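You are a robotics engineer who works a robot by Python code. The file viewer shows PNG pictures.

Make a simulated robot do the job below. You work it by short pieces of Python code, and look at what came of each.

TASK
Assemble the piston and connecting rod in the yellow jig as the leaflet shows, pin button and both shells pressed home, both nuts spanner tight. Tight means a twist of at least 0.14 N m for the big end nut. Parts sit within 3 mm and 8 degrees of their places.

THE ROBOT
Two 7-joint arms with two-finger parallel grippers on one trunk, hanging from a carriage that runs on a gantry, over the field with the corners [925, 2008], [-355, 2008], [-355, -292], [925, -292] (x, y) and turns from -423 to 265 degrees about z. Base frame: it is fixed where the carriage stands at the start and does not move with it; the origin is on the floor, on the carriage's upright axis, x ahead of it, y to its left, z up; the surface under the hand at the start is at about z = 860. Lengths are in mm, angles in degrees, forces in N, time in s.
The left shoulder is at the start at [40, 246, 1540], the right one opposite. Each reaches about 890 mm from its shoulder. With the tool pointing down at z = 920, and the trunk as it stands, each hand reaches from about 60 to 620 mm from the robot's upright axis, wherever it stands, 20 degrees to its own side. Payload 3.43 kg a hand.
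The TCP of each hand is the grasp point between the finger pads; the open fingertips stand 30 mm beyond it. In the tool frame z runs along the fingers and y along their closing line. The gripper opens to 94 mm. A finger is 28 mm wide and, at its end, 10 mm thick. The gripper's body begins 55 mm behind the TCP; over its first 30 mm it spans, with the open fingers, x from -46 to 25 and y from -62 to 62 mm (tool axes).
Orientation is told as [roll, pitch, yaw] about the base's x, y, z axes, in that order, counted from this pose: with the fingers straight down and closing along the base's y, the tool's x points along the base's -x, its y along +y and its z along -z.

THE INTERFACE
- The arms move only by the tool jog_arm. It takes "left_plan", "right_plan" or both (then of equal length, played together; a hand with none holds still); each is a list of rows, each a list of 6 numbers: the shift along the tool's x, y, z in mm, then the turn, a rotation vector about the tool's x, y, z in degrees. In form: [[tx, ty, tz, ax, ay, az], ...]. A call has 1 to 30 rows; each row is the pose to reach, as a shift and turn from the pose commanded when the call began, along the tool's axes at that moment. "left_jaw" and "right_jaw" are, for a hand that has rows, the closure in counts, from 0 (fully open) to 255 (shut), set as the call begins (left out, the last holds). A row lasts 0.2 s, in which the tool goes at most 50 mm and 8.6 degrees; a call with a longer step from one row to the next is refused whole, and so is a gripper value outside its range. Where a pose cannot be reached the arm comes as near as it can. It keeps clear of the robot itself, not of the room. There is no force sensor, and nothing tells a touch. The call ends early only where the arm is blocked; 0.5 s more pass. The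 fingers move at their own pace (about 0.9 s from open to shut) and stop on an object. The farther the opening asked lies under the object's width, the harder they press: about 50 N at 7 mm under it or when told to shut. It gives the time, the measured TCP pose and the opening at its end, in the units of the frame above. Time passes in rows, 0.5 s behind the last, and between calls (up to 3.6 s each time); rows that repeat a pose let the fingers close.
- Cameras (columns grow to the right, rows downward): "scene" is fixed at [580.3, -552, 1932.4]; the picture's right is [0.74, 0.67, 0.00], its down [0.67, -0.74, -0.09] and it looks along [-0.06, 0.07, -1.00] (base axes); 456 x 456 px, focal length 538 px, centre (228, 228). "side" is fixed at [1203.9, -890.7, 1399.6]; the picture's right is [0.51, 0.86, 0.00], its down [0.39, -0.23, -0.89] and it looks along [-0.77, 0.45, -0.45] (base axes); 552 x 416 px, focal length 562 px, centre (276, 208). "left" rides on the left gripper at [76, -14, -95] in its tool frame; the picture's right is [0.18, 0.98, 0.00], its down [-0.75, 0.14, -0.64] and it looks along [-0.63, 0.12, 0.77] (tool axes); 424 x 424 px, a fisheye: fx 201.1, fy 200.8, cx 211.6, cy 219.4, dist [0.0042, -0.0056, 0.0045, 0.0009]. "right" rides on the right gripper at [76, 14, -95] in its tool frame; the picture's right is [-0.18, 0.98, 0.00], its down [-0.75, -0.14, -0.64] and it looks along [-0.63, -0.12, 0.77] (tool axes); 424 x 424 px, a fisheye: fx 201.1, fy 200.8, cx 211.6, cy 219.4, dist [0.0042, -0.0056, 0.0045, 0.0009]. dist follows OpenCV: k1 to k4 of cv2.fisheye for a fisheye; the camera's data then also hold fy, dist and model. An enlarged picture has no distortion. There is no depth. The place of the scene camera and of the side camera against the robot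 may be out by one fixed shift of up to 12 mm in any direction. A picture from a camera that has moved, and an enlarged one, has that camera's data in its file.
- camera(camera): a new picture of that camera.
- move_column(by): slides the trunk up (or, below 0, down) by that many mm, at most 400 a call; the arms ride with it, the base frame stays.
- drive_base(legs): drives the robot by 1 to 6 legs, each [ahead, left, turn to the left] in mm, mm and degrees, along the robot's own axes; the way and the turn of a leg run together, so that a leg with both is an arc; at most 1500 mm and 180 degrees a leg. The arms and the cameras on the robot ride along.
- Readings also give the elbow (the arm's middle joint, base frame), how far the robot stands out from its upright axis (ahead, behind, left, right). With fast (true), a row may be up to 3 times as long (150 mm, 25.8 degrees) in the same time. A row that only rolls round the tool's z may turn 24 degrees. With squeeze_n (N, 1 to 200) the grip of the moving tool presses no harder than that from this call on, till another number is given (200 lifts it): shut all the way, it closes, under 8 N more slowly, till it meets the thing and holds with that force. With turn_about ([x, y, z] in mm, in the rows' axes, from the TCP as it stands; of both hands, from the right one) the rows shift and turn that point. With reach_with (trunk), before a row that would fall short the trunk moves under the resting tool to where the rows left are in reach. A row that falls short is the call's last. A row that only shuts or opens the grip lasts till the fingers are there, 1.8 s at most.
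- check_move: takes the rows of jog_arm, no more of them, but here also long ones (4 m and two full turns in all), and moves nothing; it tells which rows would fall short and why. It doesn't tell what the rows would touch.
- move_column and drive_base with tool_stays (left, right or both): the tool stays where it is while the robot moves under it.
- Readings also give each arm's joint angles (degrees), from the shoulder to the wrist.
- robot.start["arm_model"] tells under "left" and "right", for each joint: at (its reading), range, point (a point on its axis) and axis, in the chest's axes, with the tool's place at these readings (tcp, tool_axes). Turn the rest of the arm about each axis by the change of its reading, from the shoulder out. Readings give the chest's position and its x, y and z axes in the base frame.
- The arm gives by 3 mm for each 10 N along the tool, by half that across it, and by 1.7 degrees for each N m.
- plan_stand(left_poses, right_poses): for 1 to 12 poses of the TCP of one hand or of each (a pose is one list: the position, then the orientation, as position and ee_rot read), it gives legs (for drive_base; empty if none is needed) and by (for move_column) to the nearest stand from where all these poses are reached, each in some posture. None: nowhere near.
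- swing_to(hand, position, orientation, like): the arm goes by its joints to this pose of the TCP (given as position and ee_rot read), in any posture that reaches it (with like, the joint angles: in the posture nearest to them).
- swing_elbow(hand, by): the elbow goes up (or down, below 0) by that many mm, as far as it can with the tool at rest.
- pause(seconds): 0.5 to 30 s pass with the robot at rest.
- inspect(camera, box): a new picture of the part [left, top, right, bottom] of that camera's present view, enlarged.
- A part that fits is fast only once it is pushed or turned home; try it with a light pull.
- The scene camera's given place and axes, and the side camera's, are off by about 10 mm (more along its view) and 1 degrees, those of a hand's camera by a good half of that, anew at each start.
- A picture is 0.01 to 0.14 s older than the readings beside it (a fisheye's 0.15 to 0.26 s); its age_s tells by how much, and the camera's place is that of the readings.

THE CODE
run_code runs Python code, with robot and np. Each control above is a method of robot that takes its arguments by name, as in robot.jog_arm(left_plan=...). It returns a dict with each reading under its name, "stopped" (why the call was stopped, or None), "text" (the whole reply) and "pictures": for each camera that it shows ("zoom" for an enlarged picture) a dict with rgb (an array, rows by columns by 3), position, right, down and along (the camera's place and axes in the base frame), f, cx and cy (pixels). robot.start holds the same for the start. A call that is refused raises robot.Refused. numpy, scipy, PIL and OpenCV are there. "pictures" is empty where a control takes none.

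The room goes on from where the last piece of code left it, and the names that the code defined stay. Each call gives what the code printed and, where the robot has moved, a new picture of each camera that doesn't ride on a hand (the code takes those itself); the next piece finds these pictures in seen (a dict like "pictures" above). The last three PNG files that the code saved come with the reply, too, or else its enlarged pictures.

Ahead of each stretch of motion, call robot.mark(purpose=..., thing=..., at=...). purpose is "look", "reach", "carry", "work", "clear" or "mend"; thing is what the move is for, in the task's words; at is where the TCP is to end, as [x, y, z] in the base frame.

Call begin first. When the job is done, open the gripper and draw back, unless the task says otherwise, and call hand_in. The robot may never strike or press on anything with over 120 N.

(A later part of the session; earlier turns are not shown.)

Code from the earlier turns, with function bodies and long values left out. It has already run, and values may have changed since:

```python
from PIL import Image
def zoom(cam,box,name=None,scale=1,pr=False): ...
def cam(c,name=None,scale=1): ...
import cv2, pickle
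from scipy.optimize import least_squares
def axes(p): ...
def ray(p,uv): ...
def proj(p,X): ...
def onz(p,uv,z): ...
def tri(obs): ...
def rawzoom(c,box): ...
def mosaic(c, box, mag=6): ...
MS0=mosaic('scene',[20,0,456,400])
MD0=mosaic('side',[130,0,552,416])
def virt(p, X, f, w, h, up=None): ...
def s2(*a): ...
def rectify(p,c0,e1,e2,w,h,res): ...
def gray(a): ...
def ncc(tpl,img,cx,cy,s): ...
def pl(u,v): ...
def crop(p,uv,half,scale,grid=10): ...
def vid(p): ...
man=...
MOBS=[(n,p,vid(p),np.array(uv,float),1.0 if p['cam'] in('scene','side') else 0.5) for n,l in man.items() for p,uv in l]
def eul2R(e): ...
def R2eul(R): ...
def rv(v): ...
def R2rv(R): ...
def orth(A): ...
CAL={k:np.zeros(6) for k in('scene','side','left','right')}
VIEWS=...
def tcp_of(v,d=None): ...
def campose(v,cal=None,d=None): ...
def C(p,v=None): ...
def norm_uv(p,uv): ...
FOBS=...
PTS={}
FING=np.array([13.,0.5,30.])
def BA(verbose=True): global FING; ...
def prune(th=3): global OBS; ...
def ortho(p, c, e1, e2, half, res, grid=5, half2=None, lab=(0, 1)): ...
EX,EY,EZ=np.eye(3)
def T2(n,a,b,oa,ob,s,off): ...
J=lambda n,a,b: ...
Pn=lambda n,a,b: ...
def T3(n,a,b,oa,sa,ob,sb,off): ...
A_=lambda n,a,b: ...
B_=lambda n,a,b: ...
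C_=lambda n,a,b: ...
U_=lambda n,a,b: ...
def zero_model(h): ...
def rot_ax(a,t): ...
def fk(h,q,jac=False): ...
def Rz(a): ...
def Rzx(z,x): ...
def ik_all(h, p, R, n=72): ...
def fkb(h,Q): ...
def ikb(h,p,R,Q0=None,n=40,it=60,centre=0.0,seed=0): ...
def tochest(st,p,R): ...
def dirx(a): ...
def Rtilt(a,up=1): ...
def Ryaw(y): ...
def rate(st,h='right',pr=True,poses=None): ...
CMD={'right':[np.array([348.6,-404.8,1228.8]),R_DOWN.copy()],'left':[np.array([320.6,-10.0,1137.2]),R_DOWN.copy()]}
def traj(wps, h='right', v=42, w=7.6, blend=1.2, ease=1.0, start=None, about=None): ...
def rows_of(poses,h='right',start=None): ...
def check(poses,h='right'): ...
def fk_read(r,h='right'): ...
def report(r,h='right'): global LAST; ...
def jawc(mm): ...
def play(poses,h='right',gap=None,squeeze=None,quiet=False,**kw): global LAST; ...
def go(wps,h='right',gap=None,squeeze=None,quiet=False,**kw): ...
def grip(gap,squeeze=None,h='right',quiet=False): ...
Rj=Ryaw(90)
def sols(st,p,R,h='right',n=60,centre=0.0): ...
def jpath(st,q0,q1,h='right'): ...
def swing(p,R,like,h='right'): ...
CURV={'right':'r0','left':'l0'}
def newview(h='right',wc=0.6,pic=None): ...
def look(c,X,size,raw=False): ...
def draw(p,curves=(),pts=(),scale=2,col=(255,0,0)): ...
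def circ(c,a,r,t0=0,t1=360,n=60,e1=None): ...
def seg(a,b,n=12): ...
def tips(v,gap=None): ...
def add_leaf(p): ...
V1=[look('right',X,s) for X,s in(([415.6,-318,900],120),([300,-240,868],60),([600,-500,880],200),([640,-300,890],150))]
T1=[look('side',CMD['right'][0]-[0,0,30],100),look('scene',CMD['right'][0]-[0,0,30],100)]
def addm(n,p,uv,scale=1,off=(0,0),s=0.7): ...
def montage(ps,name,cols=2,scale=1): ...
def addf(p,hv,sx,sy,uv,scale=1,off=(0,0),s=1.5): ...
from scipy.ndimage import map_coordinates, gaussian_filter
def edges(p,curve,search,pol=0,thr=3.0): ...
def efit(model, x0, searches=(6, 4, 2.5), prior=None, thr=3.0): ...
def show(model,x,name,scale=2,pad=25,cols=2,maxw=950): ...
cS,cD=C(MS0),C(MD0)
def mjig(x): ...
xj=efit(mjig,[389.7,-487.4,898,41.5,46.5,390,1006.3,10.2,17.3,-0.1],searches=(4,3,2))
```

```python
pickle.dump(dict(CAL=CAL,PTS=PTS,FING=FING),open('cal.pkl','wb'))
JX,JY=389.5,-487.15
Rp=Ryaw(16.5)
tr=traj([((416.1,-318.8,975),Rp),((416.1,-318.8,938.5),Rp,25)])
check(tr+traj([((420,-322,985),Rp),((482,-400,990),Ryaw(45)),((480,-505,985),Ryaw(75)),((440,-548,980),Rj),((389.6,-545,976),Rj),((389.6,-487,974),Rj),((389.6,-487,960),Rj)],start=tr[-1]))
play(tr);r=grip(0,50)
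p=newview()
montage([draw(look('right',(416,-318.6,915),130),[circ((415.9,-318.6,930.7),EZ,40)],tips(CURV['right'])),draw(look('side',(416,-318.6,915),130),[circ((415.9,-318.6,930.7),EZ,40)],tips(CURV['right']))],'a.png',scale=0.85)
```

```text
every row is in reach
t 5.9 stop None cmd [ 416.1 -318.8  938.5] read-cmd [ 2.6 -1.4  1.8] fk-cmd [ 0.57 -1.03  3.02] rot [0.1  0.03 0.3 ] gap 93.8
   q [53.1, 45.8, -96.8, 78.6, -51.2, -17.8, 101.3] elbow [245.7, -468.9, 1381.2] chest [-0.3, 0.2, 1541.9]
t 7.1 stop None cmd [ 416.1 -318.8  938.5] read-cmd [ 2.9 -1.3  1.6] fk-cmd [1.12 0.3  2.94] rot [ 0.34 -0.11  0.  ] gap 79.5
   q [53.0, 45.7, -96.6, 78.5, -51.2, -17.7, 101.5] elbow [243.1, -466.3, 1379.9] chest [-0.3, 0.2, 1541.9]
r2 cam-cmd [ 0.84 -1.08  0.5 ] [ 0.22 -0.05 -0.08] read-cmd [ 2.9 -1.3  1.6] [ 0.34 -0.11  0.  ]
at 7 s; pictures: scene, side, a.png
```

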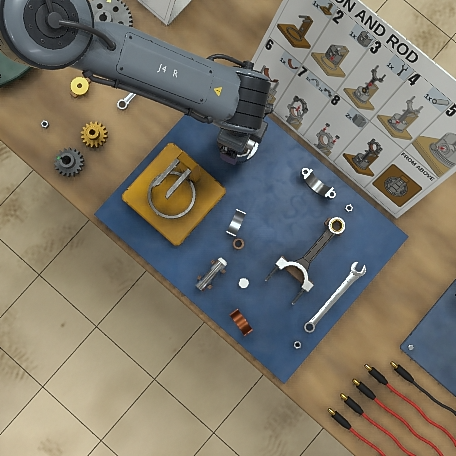

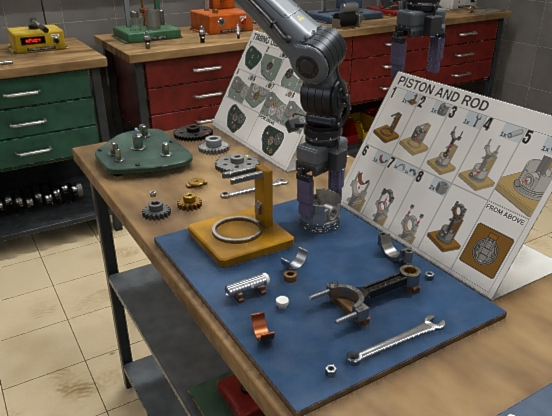

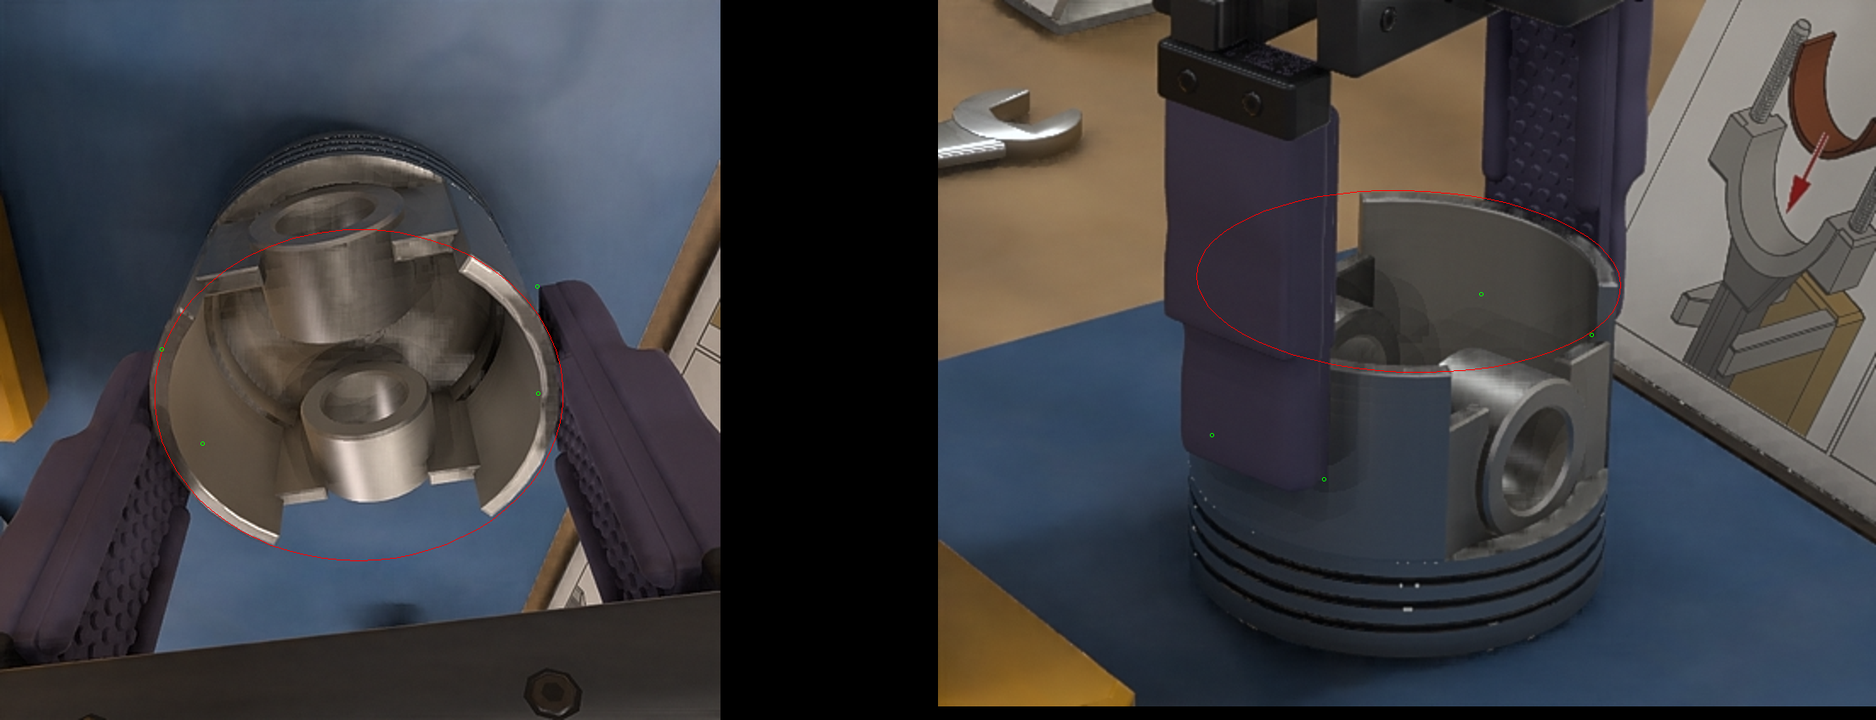

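```python
robot.mark(purpose='carry',thing='piston',at=[JX,JY,960.5])
tr=traj([((418,-320,980),Rp,30),((484,-395,990),Ryaw(42)),((484,-505,986),Ryaw(72)),((440,-552,982),Rj),((JX,-550,978),Rj),((JX,-505,975),Rj,30),((JX,JY-1.5,972),Rj,15)])
print(len(tr));check(tr);play(tr)
p=newview()
Q=[look('right',(JX,JY,925),130),look('side',(JX,JY,935),130),look('scene',(JX,JY,935),130)]
def pistc(x):
    c=np.array(x[:3]);return [circ(c+[0,0,60.7],EZ,40),circ(c,EZ,40),circ(c+[0,-33,33.5],EY,10.7),circ((JX,JY,898.5),EZ,46.4)]
montage([draw(q,pistc((JX,JY-1.5,903.5)),tips(CURV['right']),scale=1.7) for q in Q[:2]],'a.png')
draw(Q[2],pistc((JX,JY-1.5,903.5))).save('b.png')
```

```text
17
every row is in reach
t 11.0 stop None cmd [ 389.5  -488.65  972.  ] read-cmd [-1.1   0.65 -0.9 ] fk-cmd [ 0.43 -0.77 -0.07] rot [-0.1  0.1  0.2] gap 79.5
   q [67.0, 61.4, -117.5, 78.4, -41.1, -2.1, 18.8] elbow [204.6, -531.2, 1454.4] chest [0.6, -0.1, 1540.3]
r3 cam-cmd [-1.92 -0.15 -0.33] [-0.03 -0.02  0.19] read-cmd [-1.1   0.65 -0.9 ] [-0.1  0.1  0.2]
at 11 s; pictures: scene, side, a.png, b.png
```

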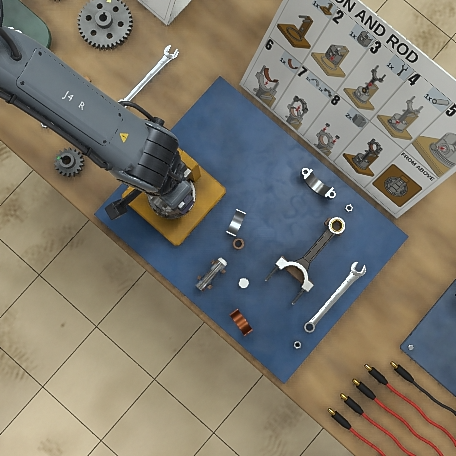

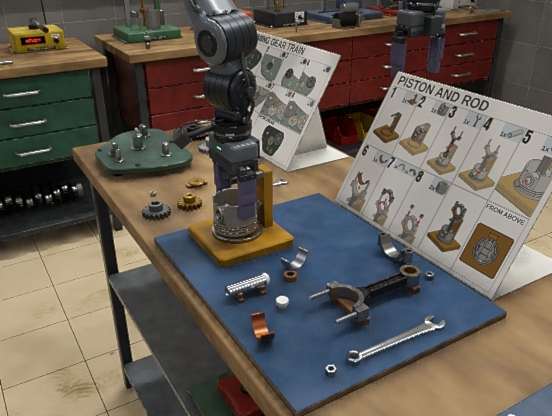

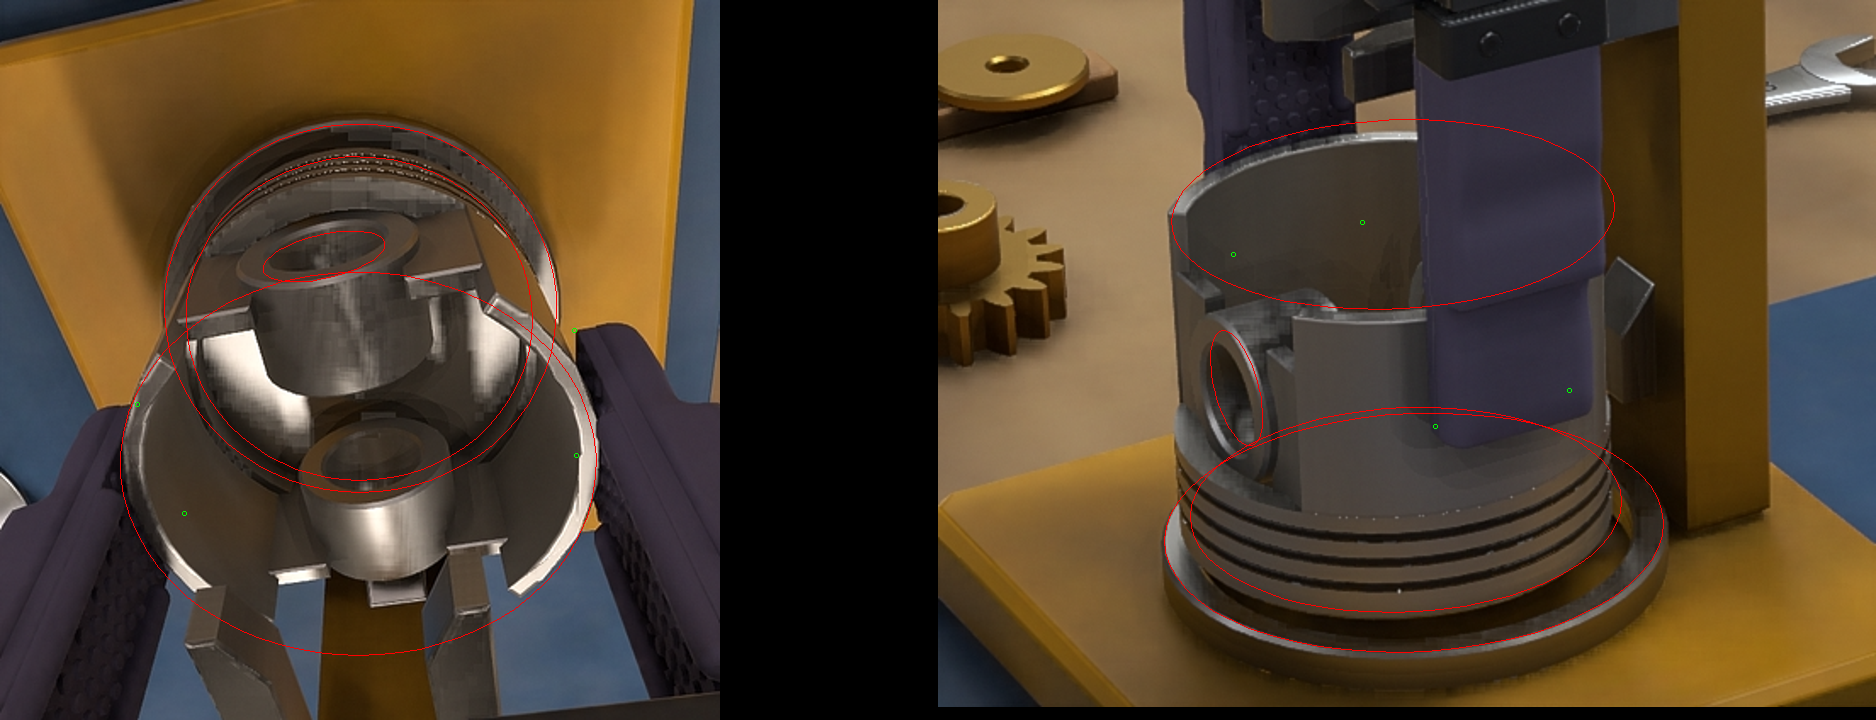

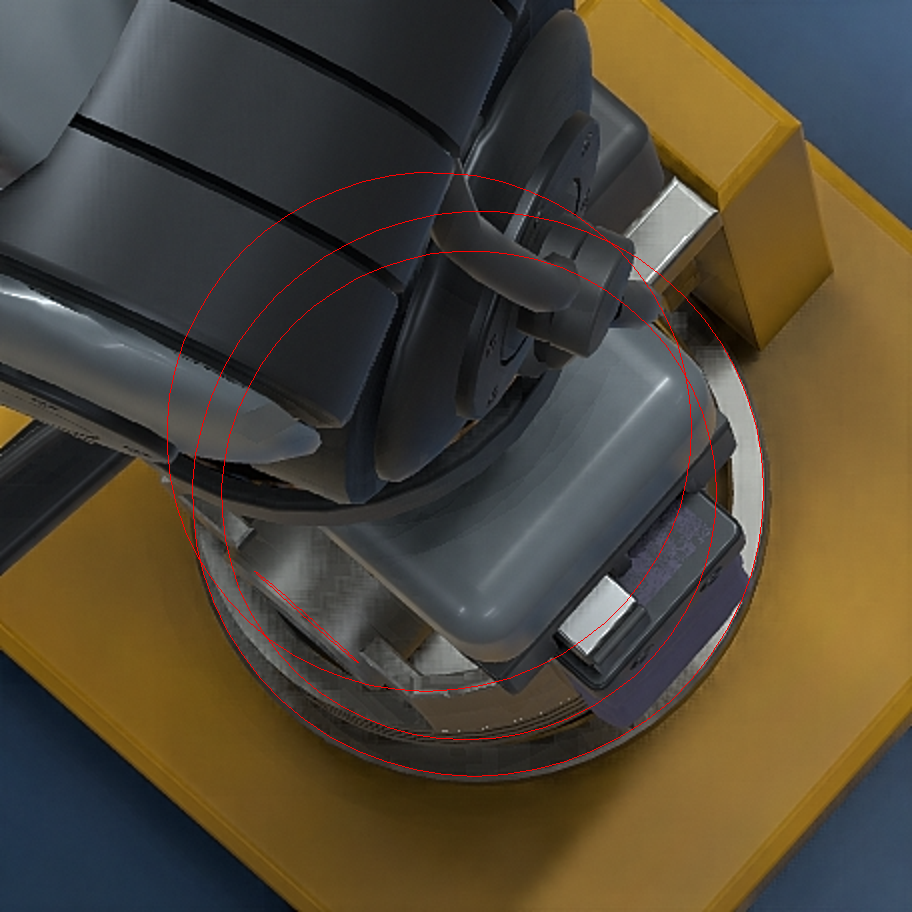

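```python
def sil(p,c,a,r,s0,s1,side,n=12):
    # silhouette line of a cylinder (centre c, axis a) seen from p
    a=np.array(a,float);a/=np.linalg.norm(a);c=np.array(c,float);d=p['position']-c;d-=a*(a@d);L=np.linalg.norm(d);d/=L;e=np.cross(a,d)
    o=r*(d*r/L+side*e*np.sqrt(1-(r/L)**2));return seg(c+o+a*s0,c+o+a*s1,n)
def mp0(x):
    cx,cy,a,zt,r,ub,zb,rb,zl,uw=x;c=np.array([cx,cy,870.]);u=Rz(a)@EX;v=Rz(a)@EY
    o=[(cS,circ(c+EZ*zt,EZ,r,a+45,a+135)),(cS,circ(c+EZ*zt,EZ,r,a+225,a+315)),(cS,circ(c+EZ*zl,EZ,r,a-35,a+30)),(cS,circ(c+EZ*zl,EZ,r,a+150,a+210)),
       (cD,sil(cD,c,EZ,r,25,55,-1)),(cD,circ(c+EZ*zl,EZ,r,a-35,a+20)),(cD,circ(c+u*ub+EZ*zb,u,rb)),(cD,circ(c+EZ*zt,EZ,r,a+45,a+135)),
       (cD,seg(c+u*uw-v*np.sqrt(r*r-uw*uw)+EZ*25,c+u*uw-v*np.sqrt(r*r-uw*uw)+EZ*58))]
    return o
x=efit(mp0,[415.9,-318.6,16.5,60.7,40,33.3,33.5,10.7,21.7,31.3],searches=(4,3,2),prior=[9,9,.3,9,9,9,9,9,9,9]);show(mp0,x,'a.png');PD=x[3:]
def mp1(x):
    zt,r,ub,zb,rb,zl,uw=PD;c=x[:3];a=x[3];u=Rz(a)@EX;v=Rz(a)@EY;S_,D_=Q[2],Q[1]
    return [(S_,circ(c+EZ*zl,EZ,r,a-35,a+35)),(D_,sil(D_,c,EZ,r,28,55,-1)),(D_,circ(c+EZ*zl,EZ,r,a-10,a+35)),(D_,circ(c+u*ub+EZ*zb,u,rb)),(D_,circ(c+EZ*zt,EZ,r,a-120,a-45)),
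     (D_,seg(c+u*uw+v*np.sqrt(r*r-uw*uw)+EZ*25,c+u*uw+v*np.sqrt(r*r-uw*uw)+EZ*58))]
x1=efit(mp1,[389.3,-489.6,901.3,-90],searches=(5,3,2));show(mp1,x1,'b.png')
```

```text
fit [ 415.59 -318.49   16.49   60.65   40.09   33.21   33.64   10.95   21.53   31.24] sd [0.04 0.05 0.27 0.08 0.03 0.14 0.14 0.07 0.07 0.14] n 379 med 0.13
fit [ 389.04 -490.47  901.4   -89.62] sd [0.12 0.05 0.07 0.17] n 206 med 0.11
at 11 s; pictures: a.png, b.png
```

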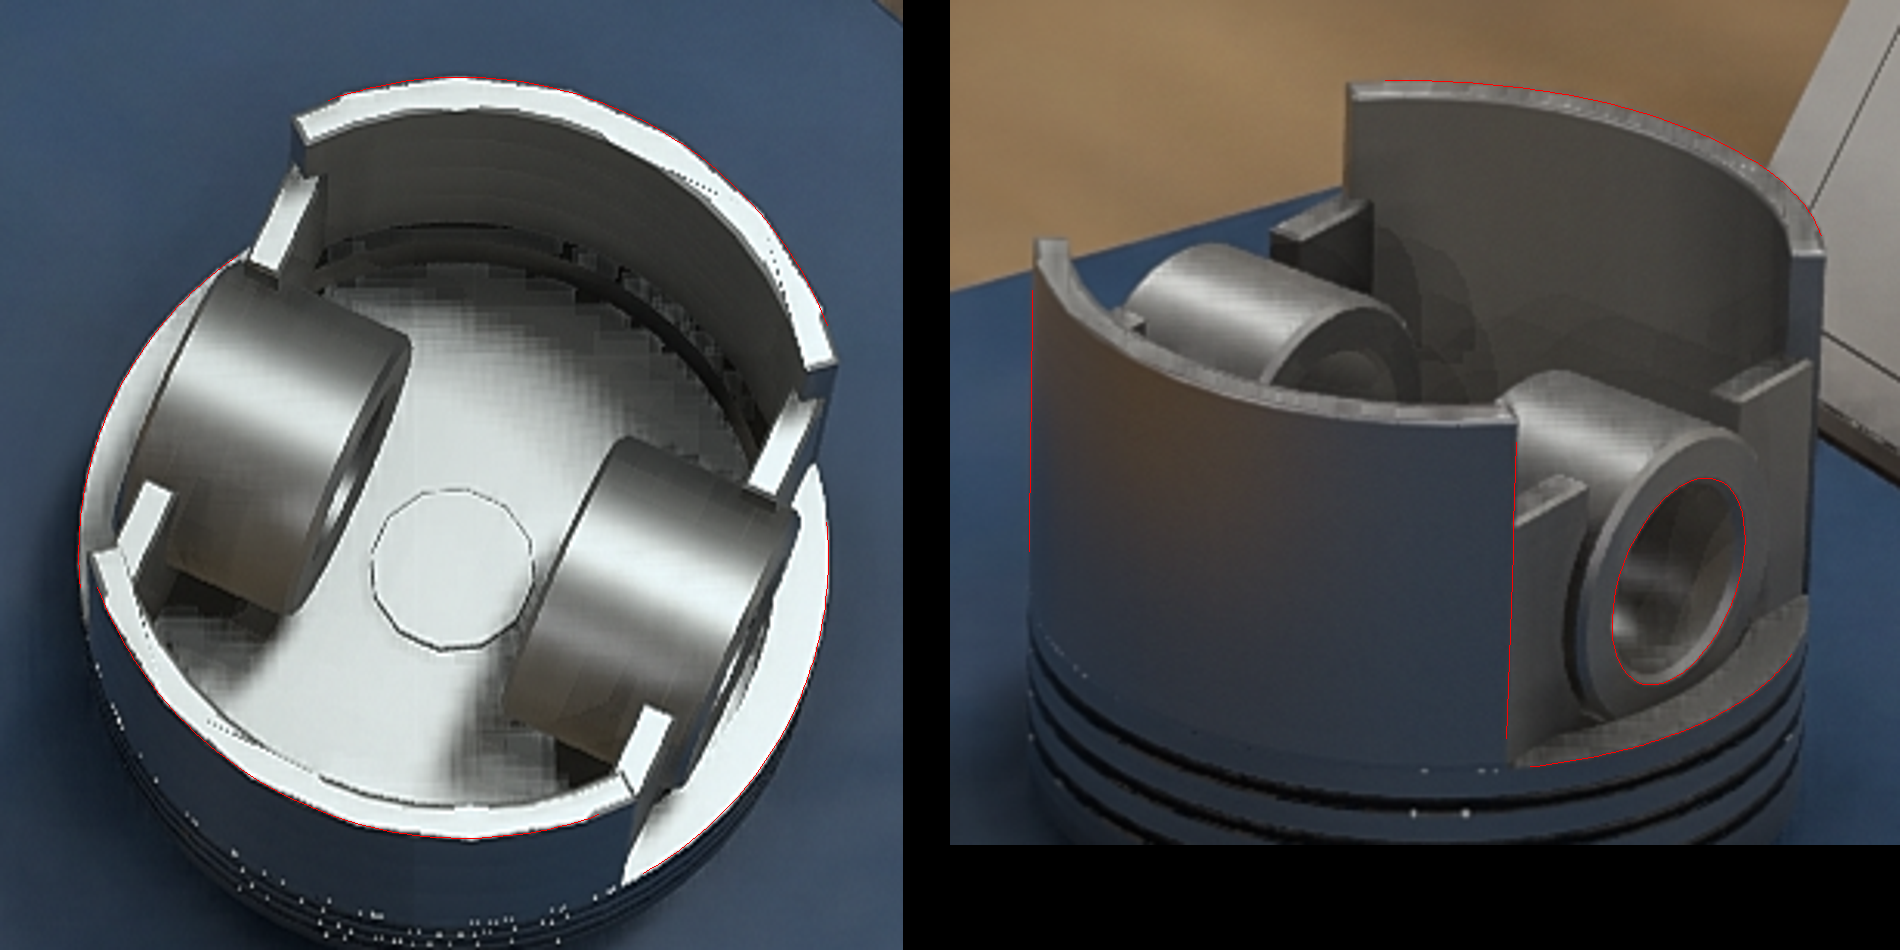

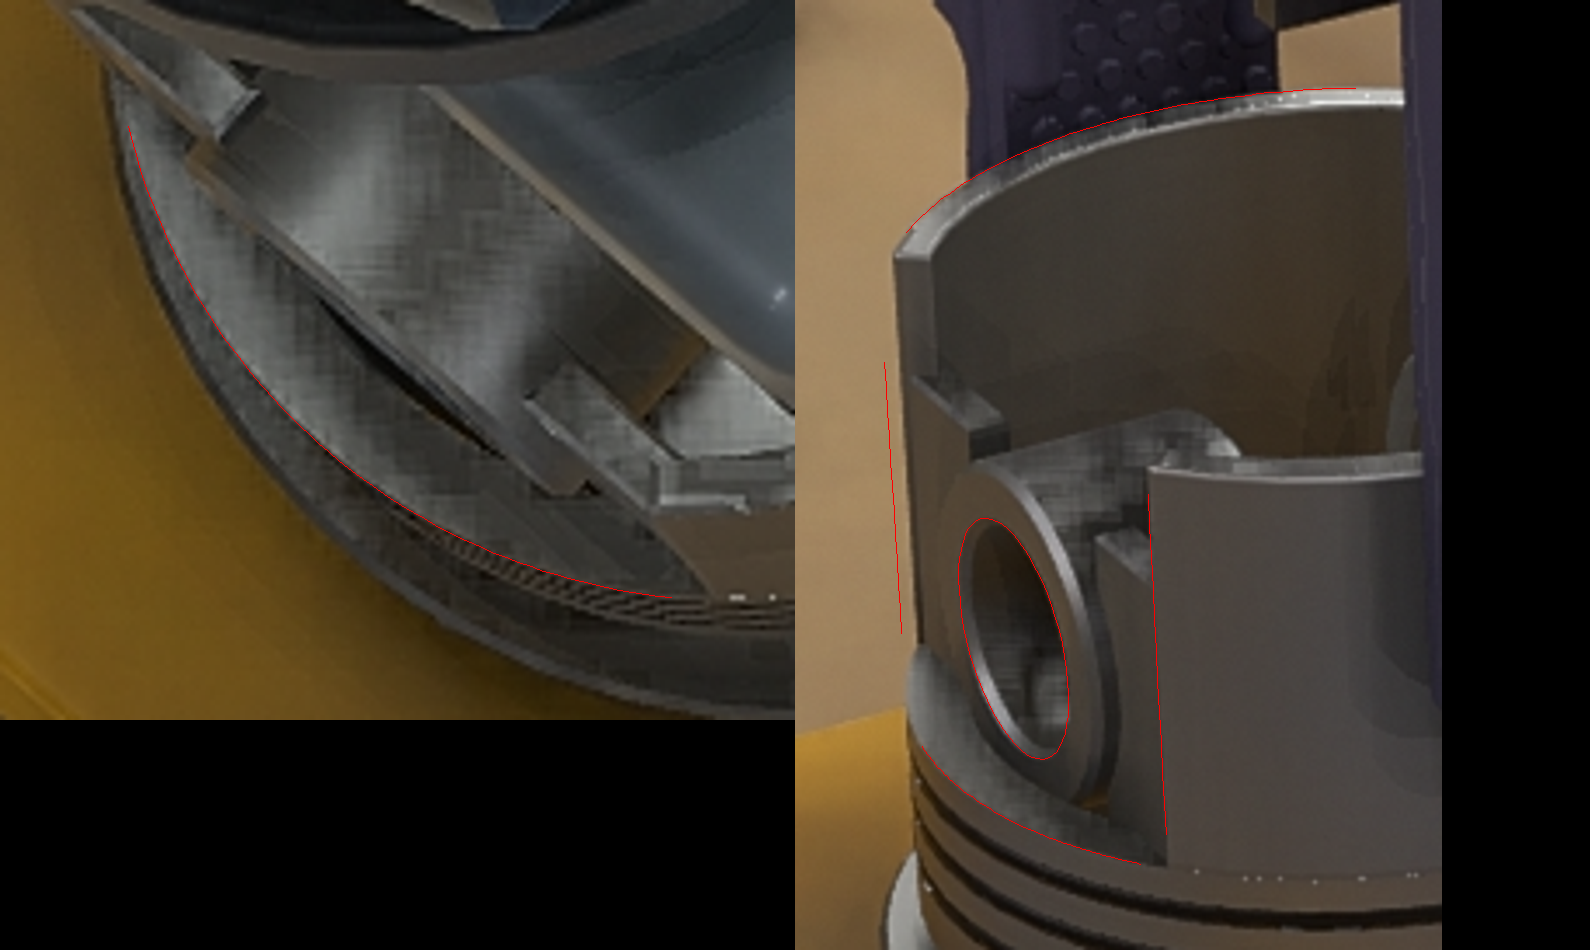

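```python
c=CMD['right'][0].copy();Rj2=Ryaw(89.6)
go([(c+[0.45,3.3,0],Rj2,4),(c+[0.45,3.3,-10.8],Rj2,4)],blend=0.6)
Q=[None,look('side',(JX,JY,925),130),look('scene',(JX,JY,925),130)]
def mp1(x):
    zt,r,ub,zb,rb,zl,uw=PD;c=x[:3];a=x[3];u=Rz(a)@EX;v=Rz(a)@EY;S_,D_=Q[2],Q[1]
    return [(S_,circ(c+EZ*zl,EZ,r,a-35,a+35)),(D_,circ(c+EZ*zl,EZ,r,a-10,a+35)),(D_,circ(c+u*ub+EZ*zb,u,rb)),(D_,circ(c+EZ*zt,EZ,r,a-120,a-45)),
     (D_,seg(c+u*uw+v*np.sqrt(r*r-uw*uw)+EZ*25,c+u*uw+v*np.sqrt(r*r-uw*uw)+EZ*58))]
x1=efit(mp1,[JX,JY,892,-90],searches=(5,3,2));draw(Q[1],[m[1] for m in mp1(x1)[1:]]).save('a.png')
```

```text
t 12.3 stop None cmd [ 389.95 -485.35  961.2 ] read-cmd [-0.95  0.85 -0.2 ] fk-cmd [0.55 1.15 0.08] rot [-0.1 -0.2  0. ] gap 79.5
   q [65.4, 60.0, -117.2, 77.2, -39.9, -2.4, 19.6] elbow [208.5, -523.2, 1448.6] chest [0.8, -0.3, 1540.3]
fit [ 389.43 -486.68  891.02  -90.13] sd [0.12 0.04 0.07 0.16] n 201 med 0.16
at 12 s; pictures: scene, side, a.png
```

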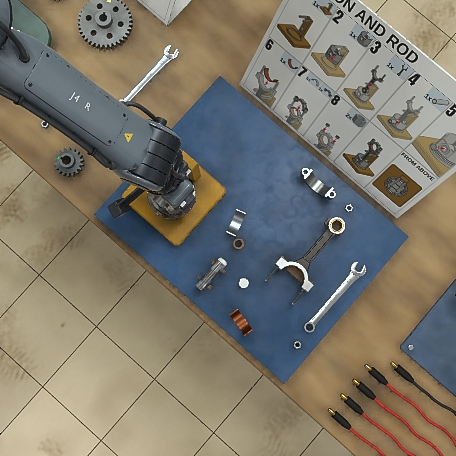

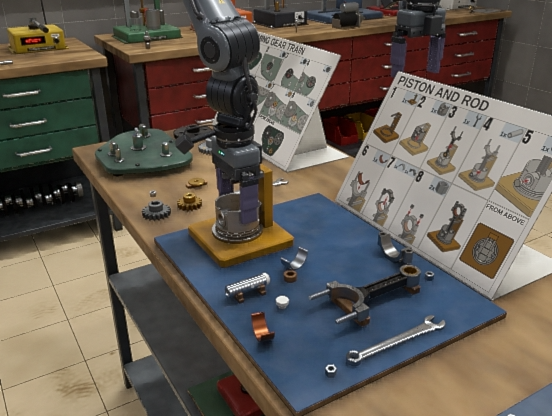

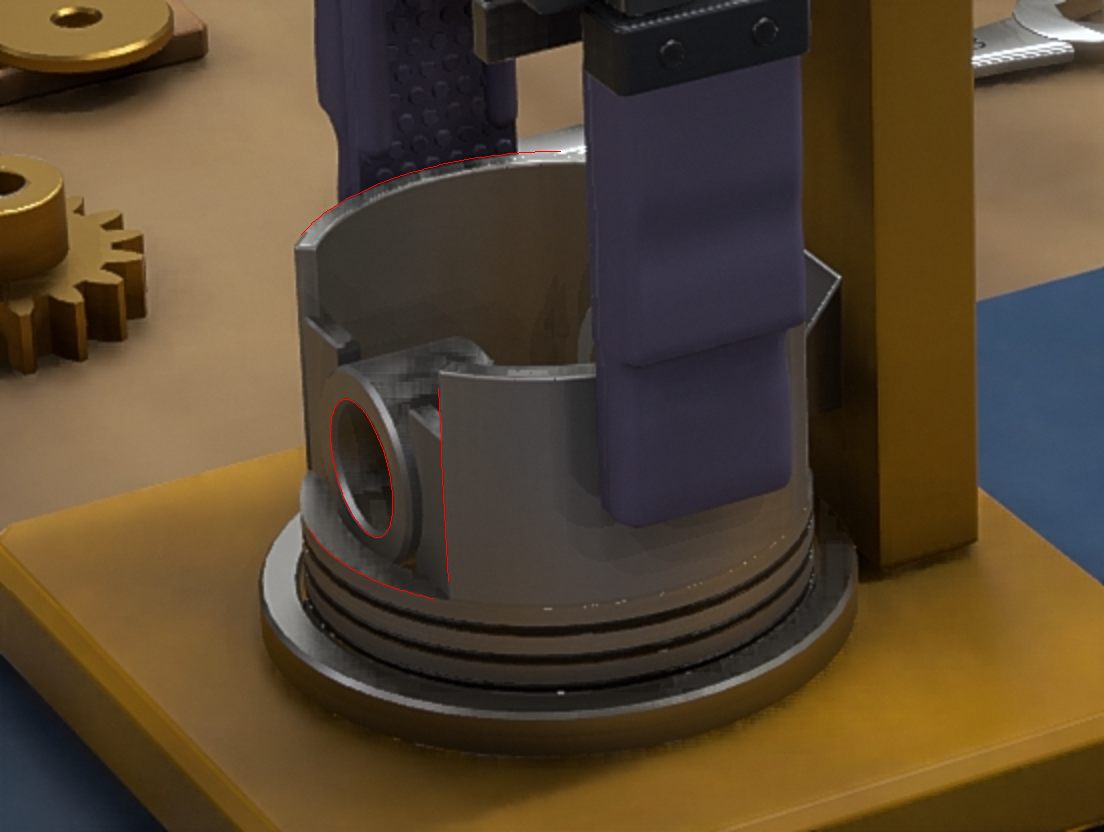

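```python
robot.mark(purpose='clear',thing='piston',at=[JX,JY,1060])
c=CMD['right'][0].copy()
tr=[tuple(CMD['right'])]*3+traj([(c+[0,0,25],None,20),(c+[0,0,100],None)])
play(tr,gap=94)
Q=[None,look('side',(JX,JY,925),130),look('scene',(JX,JY,925),130)]
x1=efit(mp1,[JX,JY,891,-90],searches=(5,3,2))
P=np.array([PTS[n] for n in PTS if n.startswith('lf')]);c=P.mean(0);nn=np.linalg.svd(P-c)[2][2]
o,d=ray(cD,(1606,432));print('leaflet top',o+d*((c-o)@nn)/(d@nn))
p=newview();Q[0]=look('right',(JX,JY,925),130)
montage([draw(Q[0],[circ(x1[:3]+[0,0,60.65],EZ,40),circ((JX,JY,898.5),EZ,46.4)],scale=2),draw(Q[2],[circ(x1[:3]+[0,0,60.65],EZ,40)])],'a.png')
```

```text
t 14.8 stop None cmd [ 389.95 -485.35 1061.2 ] read-cmd [-0.25 -0.55  2.  ] fk-cmd [-0.34 -0.53  1.6 ] rot [-0.1 -0.3  0. ] gap 93.8
   q [76.3, 71.4, -112.5, 92.4, -54.5, -5.9, 20.4] elbow [170.4, -559.9, 1496.4] chest [0.7, -0.2, 1540.3]
fit [ 389.55 -486.82  890.15  -89.98] sd [0.12 0.04 0.07 0.15] n 213 med 0.12
leaflet top [ 333.65  -72.9  1123.98]
r4 cam-cmd [-1.21 -0.87  1.61] [-0.2  -0.27  0.03] read-cmd [-0.25 -0.55  2.  ] [-0.1 -0.3  0. ]
at 15 s; pictures: scene, side, a.png
```

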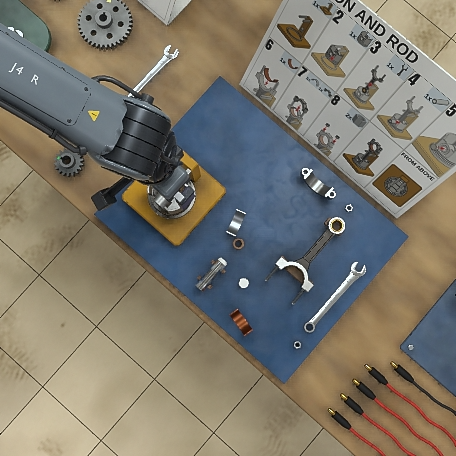

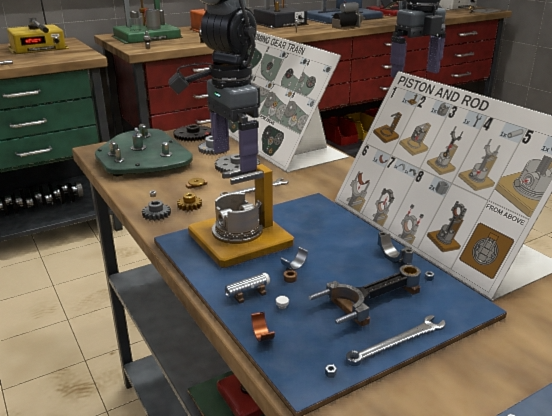

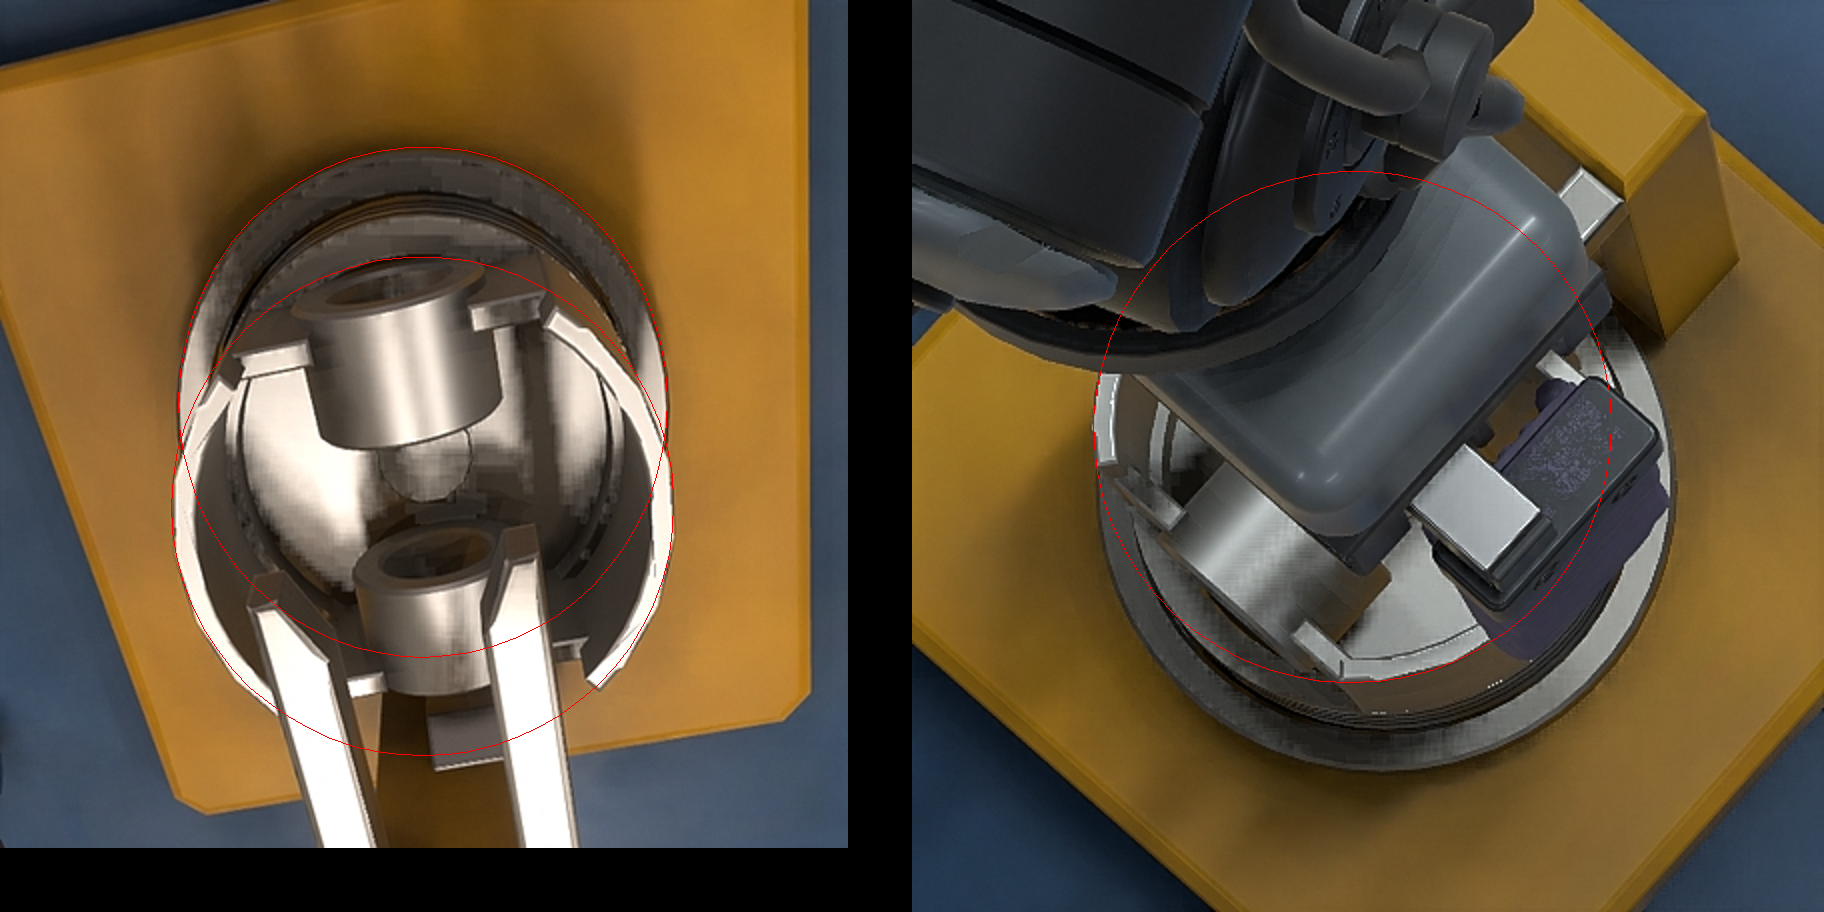

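```python
ST2=(225,-280,21,1612)
def fam(st,p,R,q0,h='right'):
    Q,m,P=ikb(h,*tochest(st,p,R),Q0=np.array(q0)+np.random.default_rng(0).normal(0,8,(12,7))*[1,1,1,1,1,1,0]+np.array([[0,0,0,0,0,0,j] for j in np.linspace(-150,150,12)]),centre=0.2)
    if not len(m): return 'none'
    i=m.argmax();return '%3.0f %s elbow %s'%(m[i],np.round(Q[i]).astype(int),np.round(Rz(st[2])@P[i,3]+[st[0],st[1],st[3]]).astype(int))
qa=[50,45,-105,90,-40,10,0]
for n,p,R in [('rodpick dn',(670,-460,905),Rtilt(35,-1)),('rodplace up',(390,-530,1095),Rtilt(55,1)),('rodplace up',(390,-500,1065),Rtilt(55,1)),('rodpick up',(670,-460,905),Rtilt(45,1)),('rodplace dn',(390,-530,1100),Rtilt(45,-1)),
  ('pinpick up',(550,-600,905),Rtilt(55,1)),('pinplace up',(390,-550,935),Rtilt(55,1)),('pinpick dn',(550,-600,905),Rtilt(55,-1)),('pinplace dn',(390,-550,935),Rtilt(55,-1)),
  ('but up',(608,-545,905),Rtilt(40,1)),('but dn',(608,-545,905),Rtilt(30,-1)),('cappick up',(590,-300,905),Rtilt(68,1)),('capplace dn',(390,-505,1110),Rtilt(112,-1))]:
    print('%-12s'%n,fam(ST2,p,R,qa))
```

```text
rodpick dn    56 [ 27  46 -89  58 -13  21  27] elbow [ 541 -662 1384]
rodplace up   10 [   8   81 -109  109   29   25 -162] elbow [ 470 -803 1529]
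rodplace up   11 [  11   74 -112  106   30   21 -161] elbow [ 475 -788 1491]
rodpick up    38 [  31   42 -109   48   13   35 -134] elbow [ 548 -641 1376]
rodplace dn   27 [   7   85 -106  117   22   12   15] elbow [ 469 -809 1552]
pinpick up    31 [   5   44  -89   33   28   61 -139] elbow [ 450 -686 1348]
pinplace up   27 [   1   53 -108   66   42   35 -145] elbow [ 438 -734 1386]
pinpick dn    36 [  3  47 -75  38   0  61  18] elbow [ 452 -698 1358]
pinplace dn   57 [ -8  55 -89  69  27  39  23] elbow [ 416 -750 1396]
but up        33 [  27   52 -111   58   15   31 -139] elbow [ 529 -694 1401]
but dn        65 [ 16  56 -82  67 -12  17  22] elbow [ 504 -719 1406]
cappick up    34 [  19   24  -94   36   23   48 -137] elbow [ 484 -563 1307]
capplace dn   20 [-23  51 -53  71 -14  95  -8] elbow [ 369 -754 1392]
at 15 s; pictures: none, as the robot has not moved
```

```python
def mrod0(x):
    cx,cy,zc,a,L,rs,ws,Rb,wb,hx,hb,tb,sx,sw,st=x;c=np.array([cx,cy,zc]);R=Rz(a);u=R@EX;v=R@EY;B=c-v*L
    o=[(cS,circ(c+EZ*ws,EZ,rs,-30,210)),(cD,circ(c+EZ*ws,EZ,rs,60,220)),(cS,circ(B+EZ*wb,EZ,Rb,10,170)),(cD,circ(B+EZ*wb,EZ,Rb,10,170)),(cD,circ(B-EZ*wb,EZ,Rb,130,175)),(cD,circ(c-EZ*ws,EZ,rs,-70,-30))]
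    for s in(-1,1):
        for p in(cS,cD):
            for sd in(-1,1): o.append((p,sil(p,B+u*s*sx,v,3.9,-32,-6,sd)))
        o.append((cS,seg(B+u*s*hx+v*2+EZ*tb,B+u*s*hx+v*(hb-1)+EZ*tb)))
        o.append((cS,seg(B+u*s*34+v*hb+EZ*tb,B+u*s*39+v*hb+EZ*tb,6)))
        o.append((cS,seg(c+u*s*sw-v*22+EZ*st,c+u*s*sw-v*85+EZ*st)))
    o+=[(cD,seg(B+u*hx+v*2-EZ*tb,B+u*hx+v*(hb-1)-EZ*tb)),(cD,seg(B+u*hx+v*2+EZ*tb,B+u*hx+v*(hb-1)+EZ*tb)),(cD,seg(c+u*sw-v*22-EZ*st,c+u*sw-v*85-EZ*st)),(cD,seg(c-u*sw-v*22+EZ*st,c-u*sw-v*85+EZ*st))]
    return o
xr=efit(mrod0,[670.3,-321.2,893,0,135.5,15.8,11.3,25.2,11,41,18,9.7,33.6,8.8,7],searches=(4,3,2));show(mrod0,xr,'a.png',maxw=990)
A_=lambda n,a,b:T3(n,a,b,(1450,1510),2.6,(1050,1600),2,884)
A_('rest R top far',(797,481),(1662,610))
print(onz(cS,np.array([1450,1510])+np.array([306,78])/2.6,881),onz(cS,np.array([1450,1510])+np.array([335,72])/2.6,881))
```

```text
fit [ 670.5  -321.26  893.23    0.07  133.92   15.73   11.03   24.15   10.54   40.66   16.7     9.8    33.69    8.46    7.07] sd [0.05 0.08 0.05 0.03 0.25 0.07 0.06 0.17 0.11 0.07 0.25 0.08 0.05 0.08 0.11] n 368 med 0.19
rest R top far [ 709.22 -433.45  881.13] 0.15
[ 630.11 -435.68  881.  ] [ 632.37 -432.69  881.  ]
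at 15 s; pictures: a.png
```

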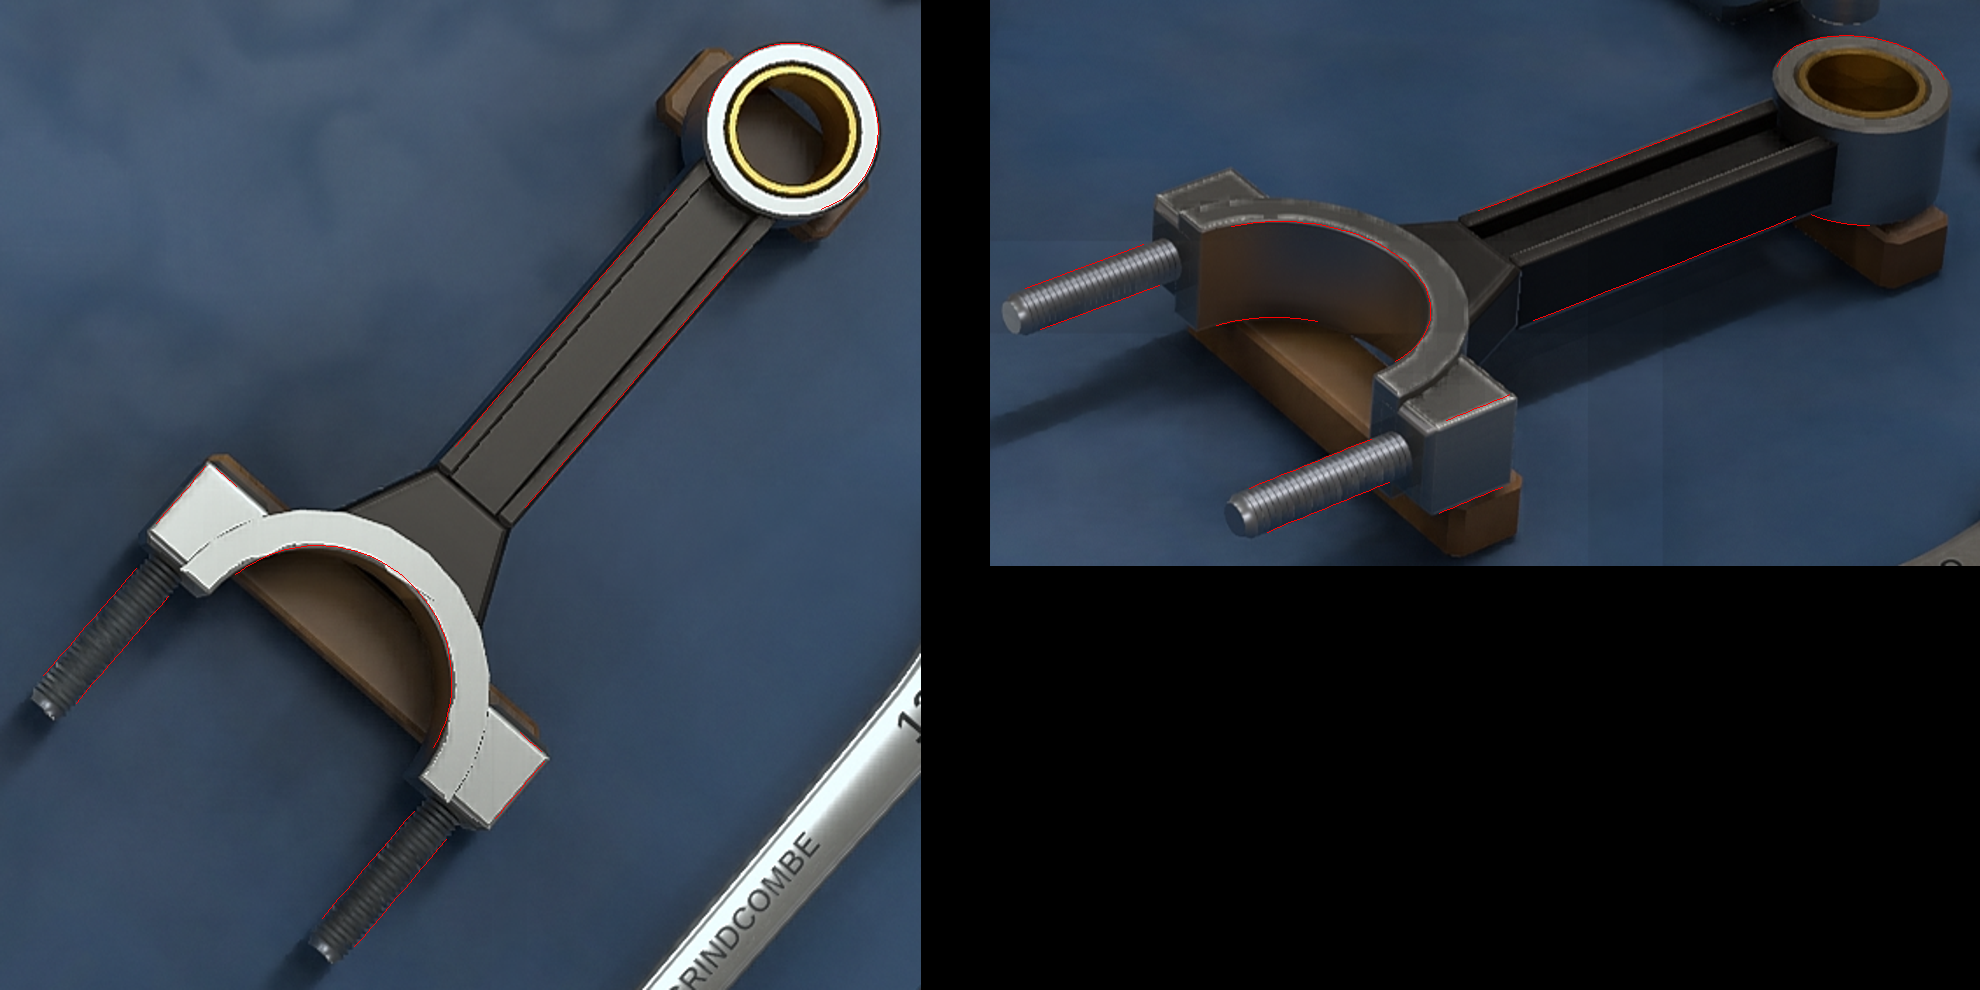

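```python
robot.mark(purpose='reach',thing='connecting rod',at=[670.5,-460,912])
r=robot.move_column(by=72);print(r['text'])
r=robot.drive_base(legs=[[171,-316,21]]);print(r['text'])
LAST=r
```

```text
clock: 16.3
left_position: [320.8, -10.4, 1209.0]
left_ee_rot: [0.0, 0.1, 0.1]
left_finger_gap: 94.0
left_joint angles: [1.5, -0.6, -43.0, 113.8, 1.3, -115.4, 41.8]
left_elbow: [70.9, 218.9, 1271.8]
right_position: [388.7, -486.4, 1134.5]
right_ee_rot: [-0.2, 0.1, 89.6]
right_finger_gap: 93.8
right_joint angles: [78.9, 71.1, -115.6, 92.6, -53.9, -5.3, 21.0]
right_elbow: [168.3, -556.2, 1573.1]
trunk travel left (down, up): [-765.0, 16.0]
robot x, y, heading: [-2.9, 0.3, -0.1]
stands out: [452.0, 94.0, 316.0, 628.0]
chest position: [1.2, 0.6, 1609.6]
chest axes: [[1.0, 0.0, 0.0], [0.0, 1.0, -0.0001], [0.0, 0.0001, 1.0]]
clock: 18.8
left_position: [530.1, -174.5, 1209.1]
left_ee_rot: [0.0, -0.1, 21.4]
left_finger_gap: 94.0
left_joint angles: [1.5, -0.7, -43.0, 113.8, 1.3, -115.4, 41.8]
left_elbow: [214.3, -53.3, 1271.3]
right_position: [768.7, -592.9, 1133.9]
right_ee_rot: [-0.2, 0.0, 111.1]
right_finger_gap: 93.8
right_joint angles: [78.9, 71.1, -115.5, 92.6, -54.0, -5.3, 21.0]
right_elbow: [592.2, -739.3, 1571.0]
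trunk travel left (down, up): [-763.0, 18.0]
robot x, y, heading: [227.4, -283.2, 21.4]
stands out: [452.0, 94.0, 316.0, 628.0]
chest position: [228.6, -282.7, 1610.2]
chest axes: [[0.9306, 0.3659, 0.0], [-0.3659, 0.9306, -0.0001], [0.0, 0.0001, 1.0]]
at 19 s; pictures: scene, side
```

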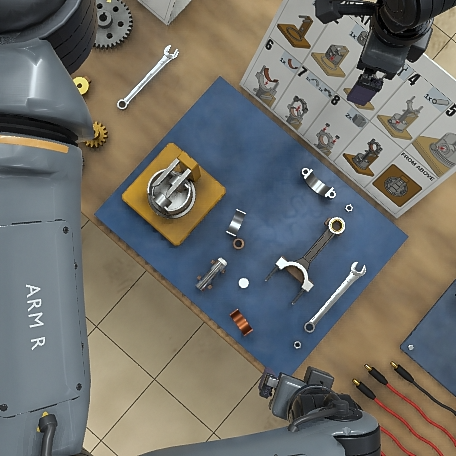

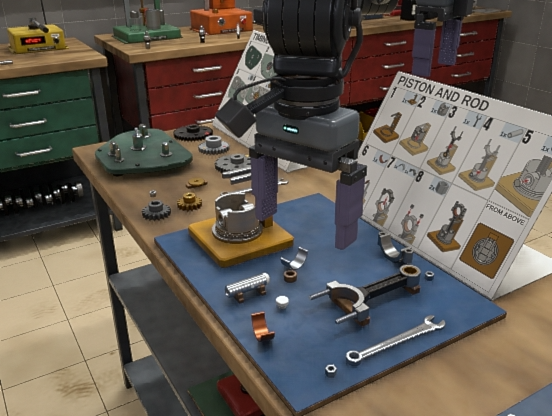

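```python
ST=(227.8,-283.0,21.45,1611)
CMD['right']=[np.array([769.0,-592.5,1133.3]),Ryaw(111.05)]
print(fk_read(LAST))
p=newview(wc=0.3);VIEWS[CURV['right']].update(sp=1.0)
PS=look('scene',(JX,JY,925),130)
V5=[look('right',X,s) for X,s in(([760,-520,880],120),([640,-300,890],170),([590,-520,880],170),([796,-617,868],100))]
T5=look('side',CMD['right'][0]-[0,0,30],130)
montage([draw(v,pts=[PTS[n] for n in list(man)+['holeL','holeR']],scale=1.5) for v in V5],'a.png')
draw(T5,pts=tips(CURV['right'])).save('b.png')
ortho(PS,(389.55,-486.8,935),EX,EY,45,0.1).save('c.png')
```

```text
(array([ 769.41, -592.12, 1135.03]), array([[ 0.36, -0.93,  0.  ],
       [-0.93, -0.36, -0.  ],
       [ 0.  , -0.  , -1.  ]]))
r5 cam-cmd [-0.52 -0.71  2.  ] [-0.04 -0.19  0.  ] read-cmd [-0.3 -0.4  0.6] [ 0.07 -0.19  0.05]
at 19 s; pictures: a.png, b.png, c.png
```

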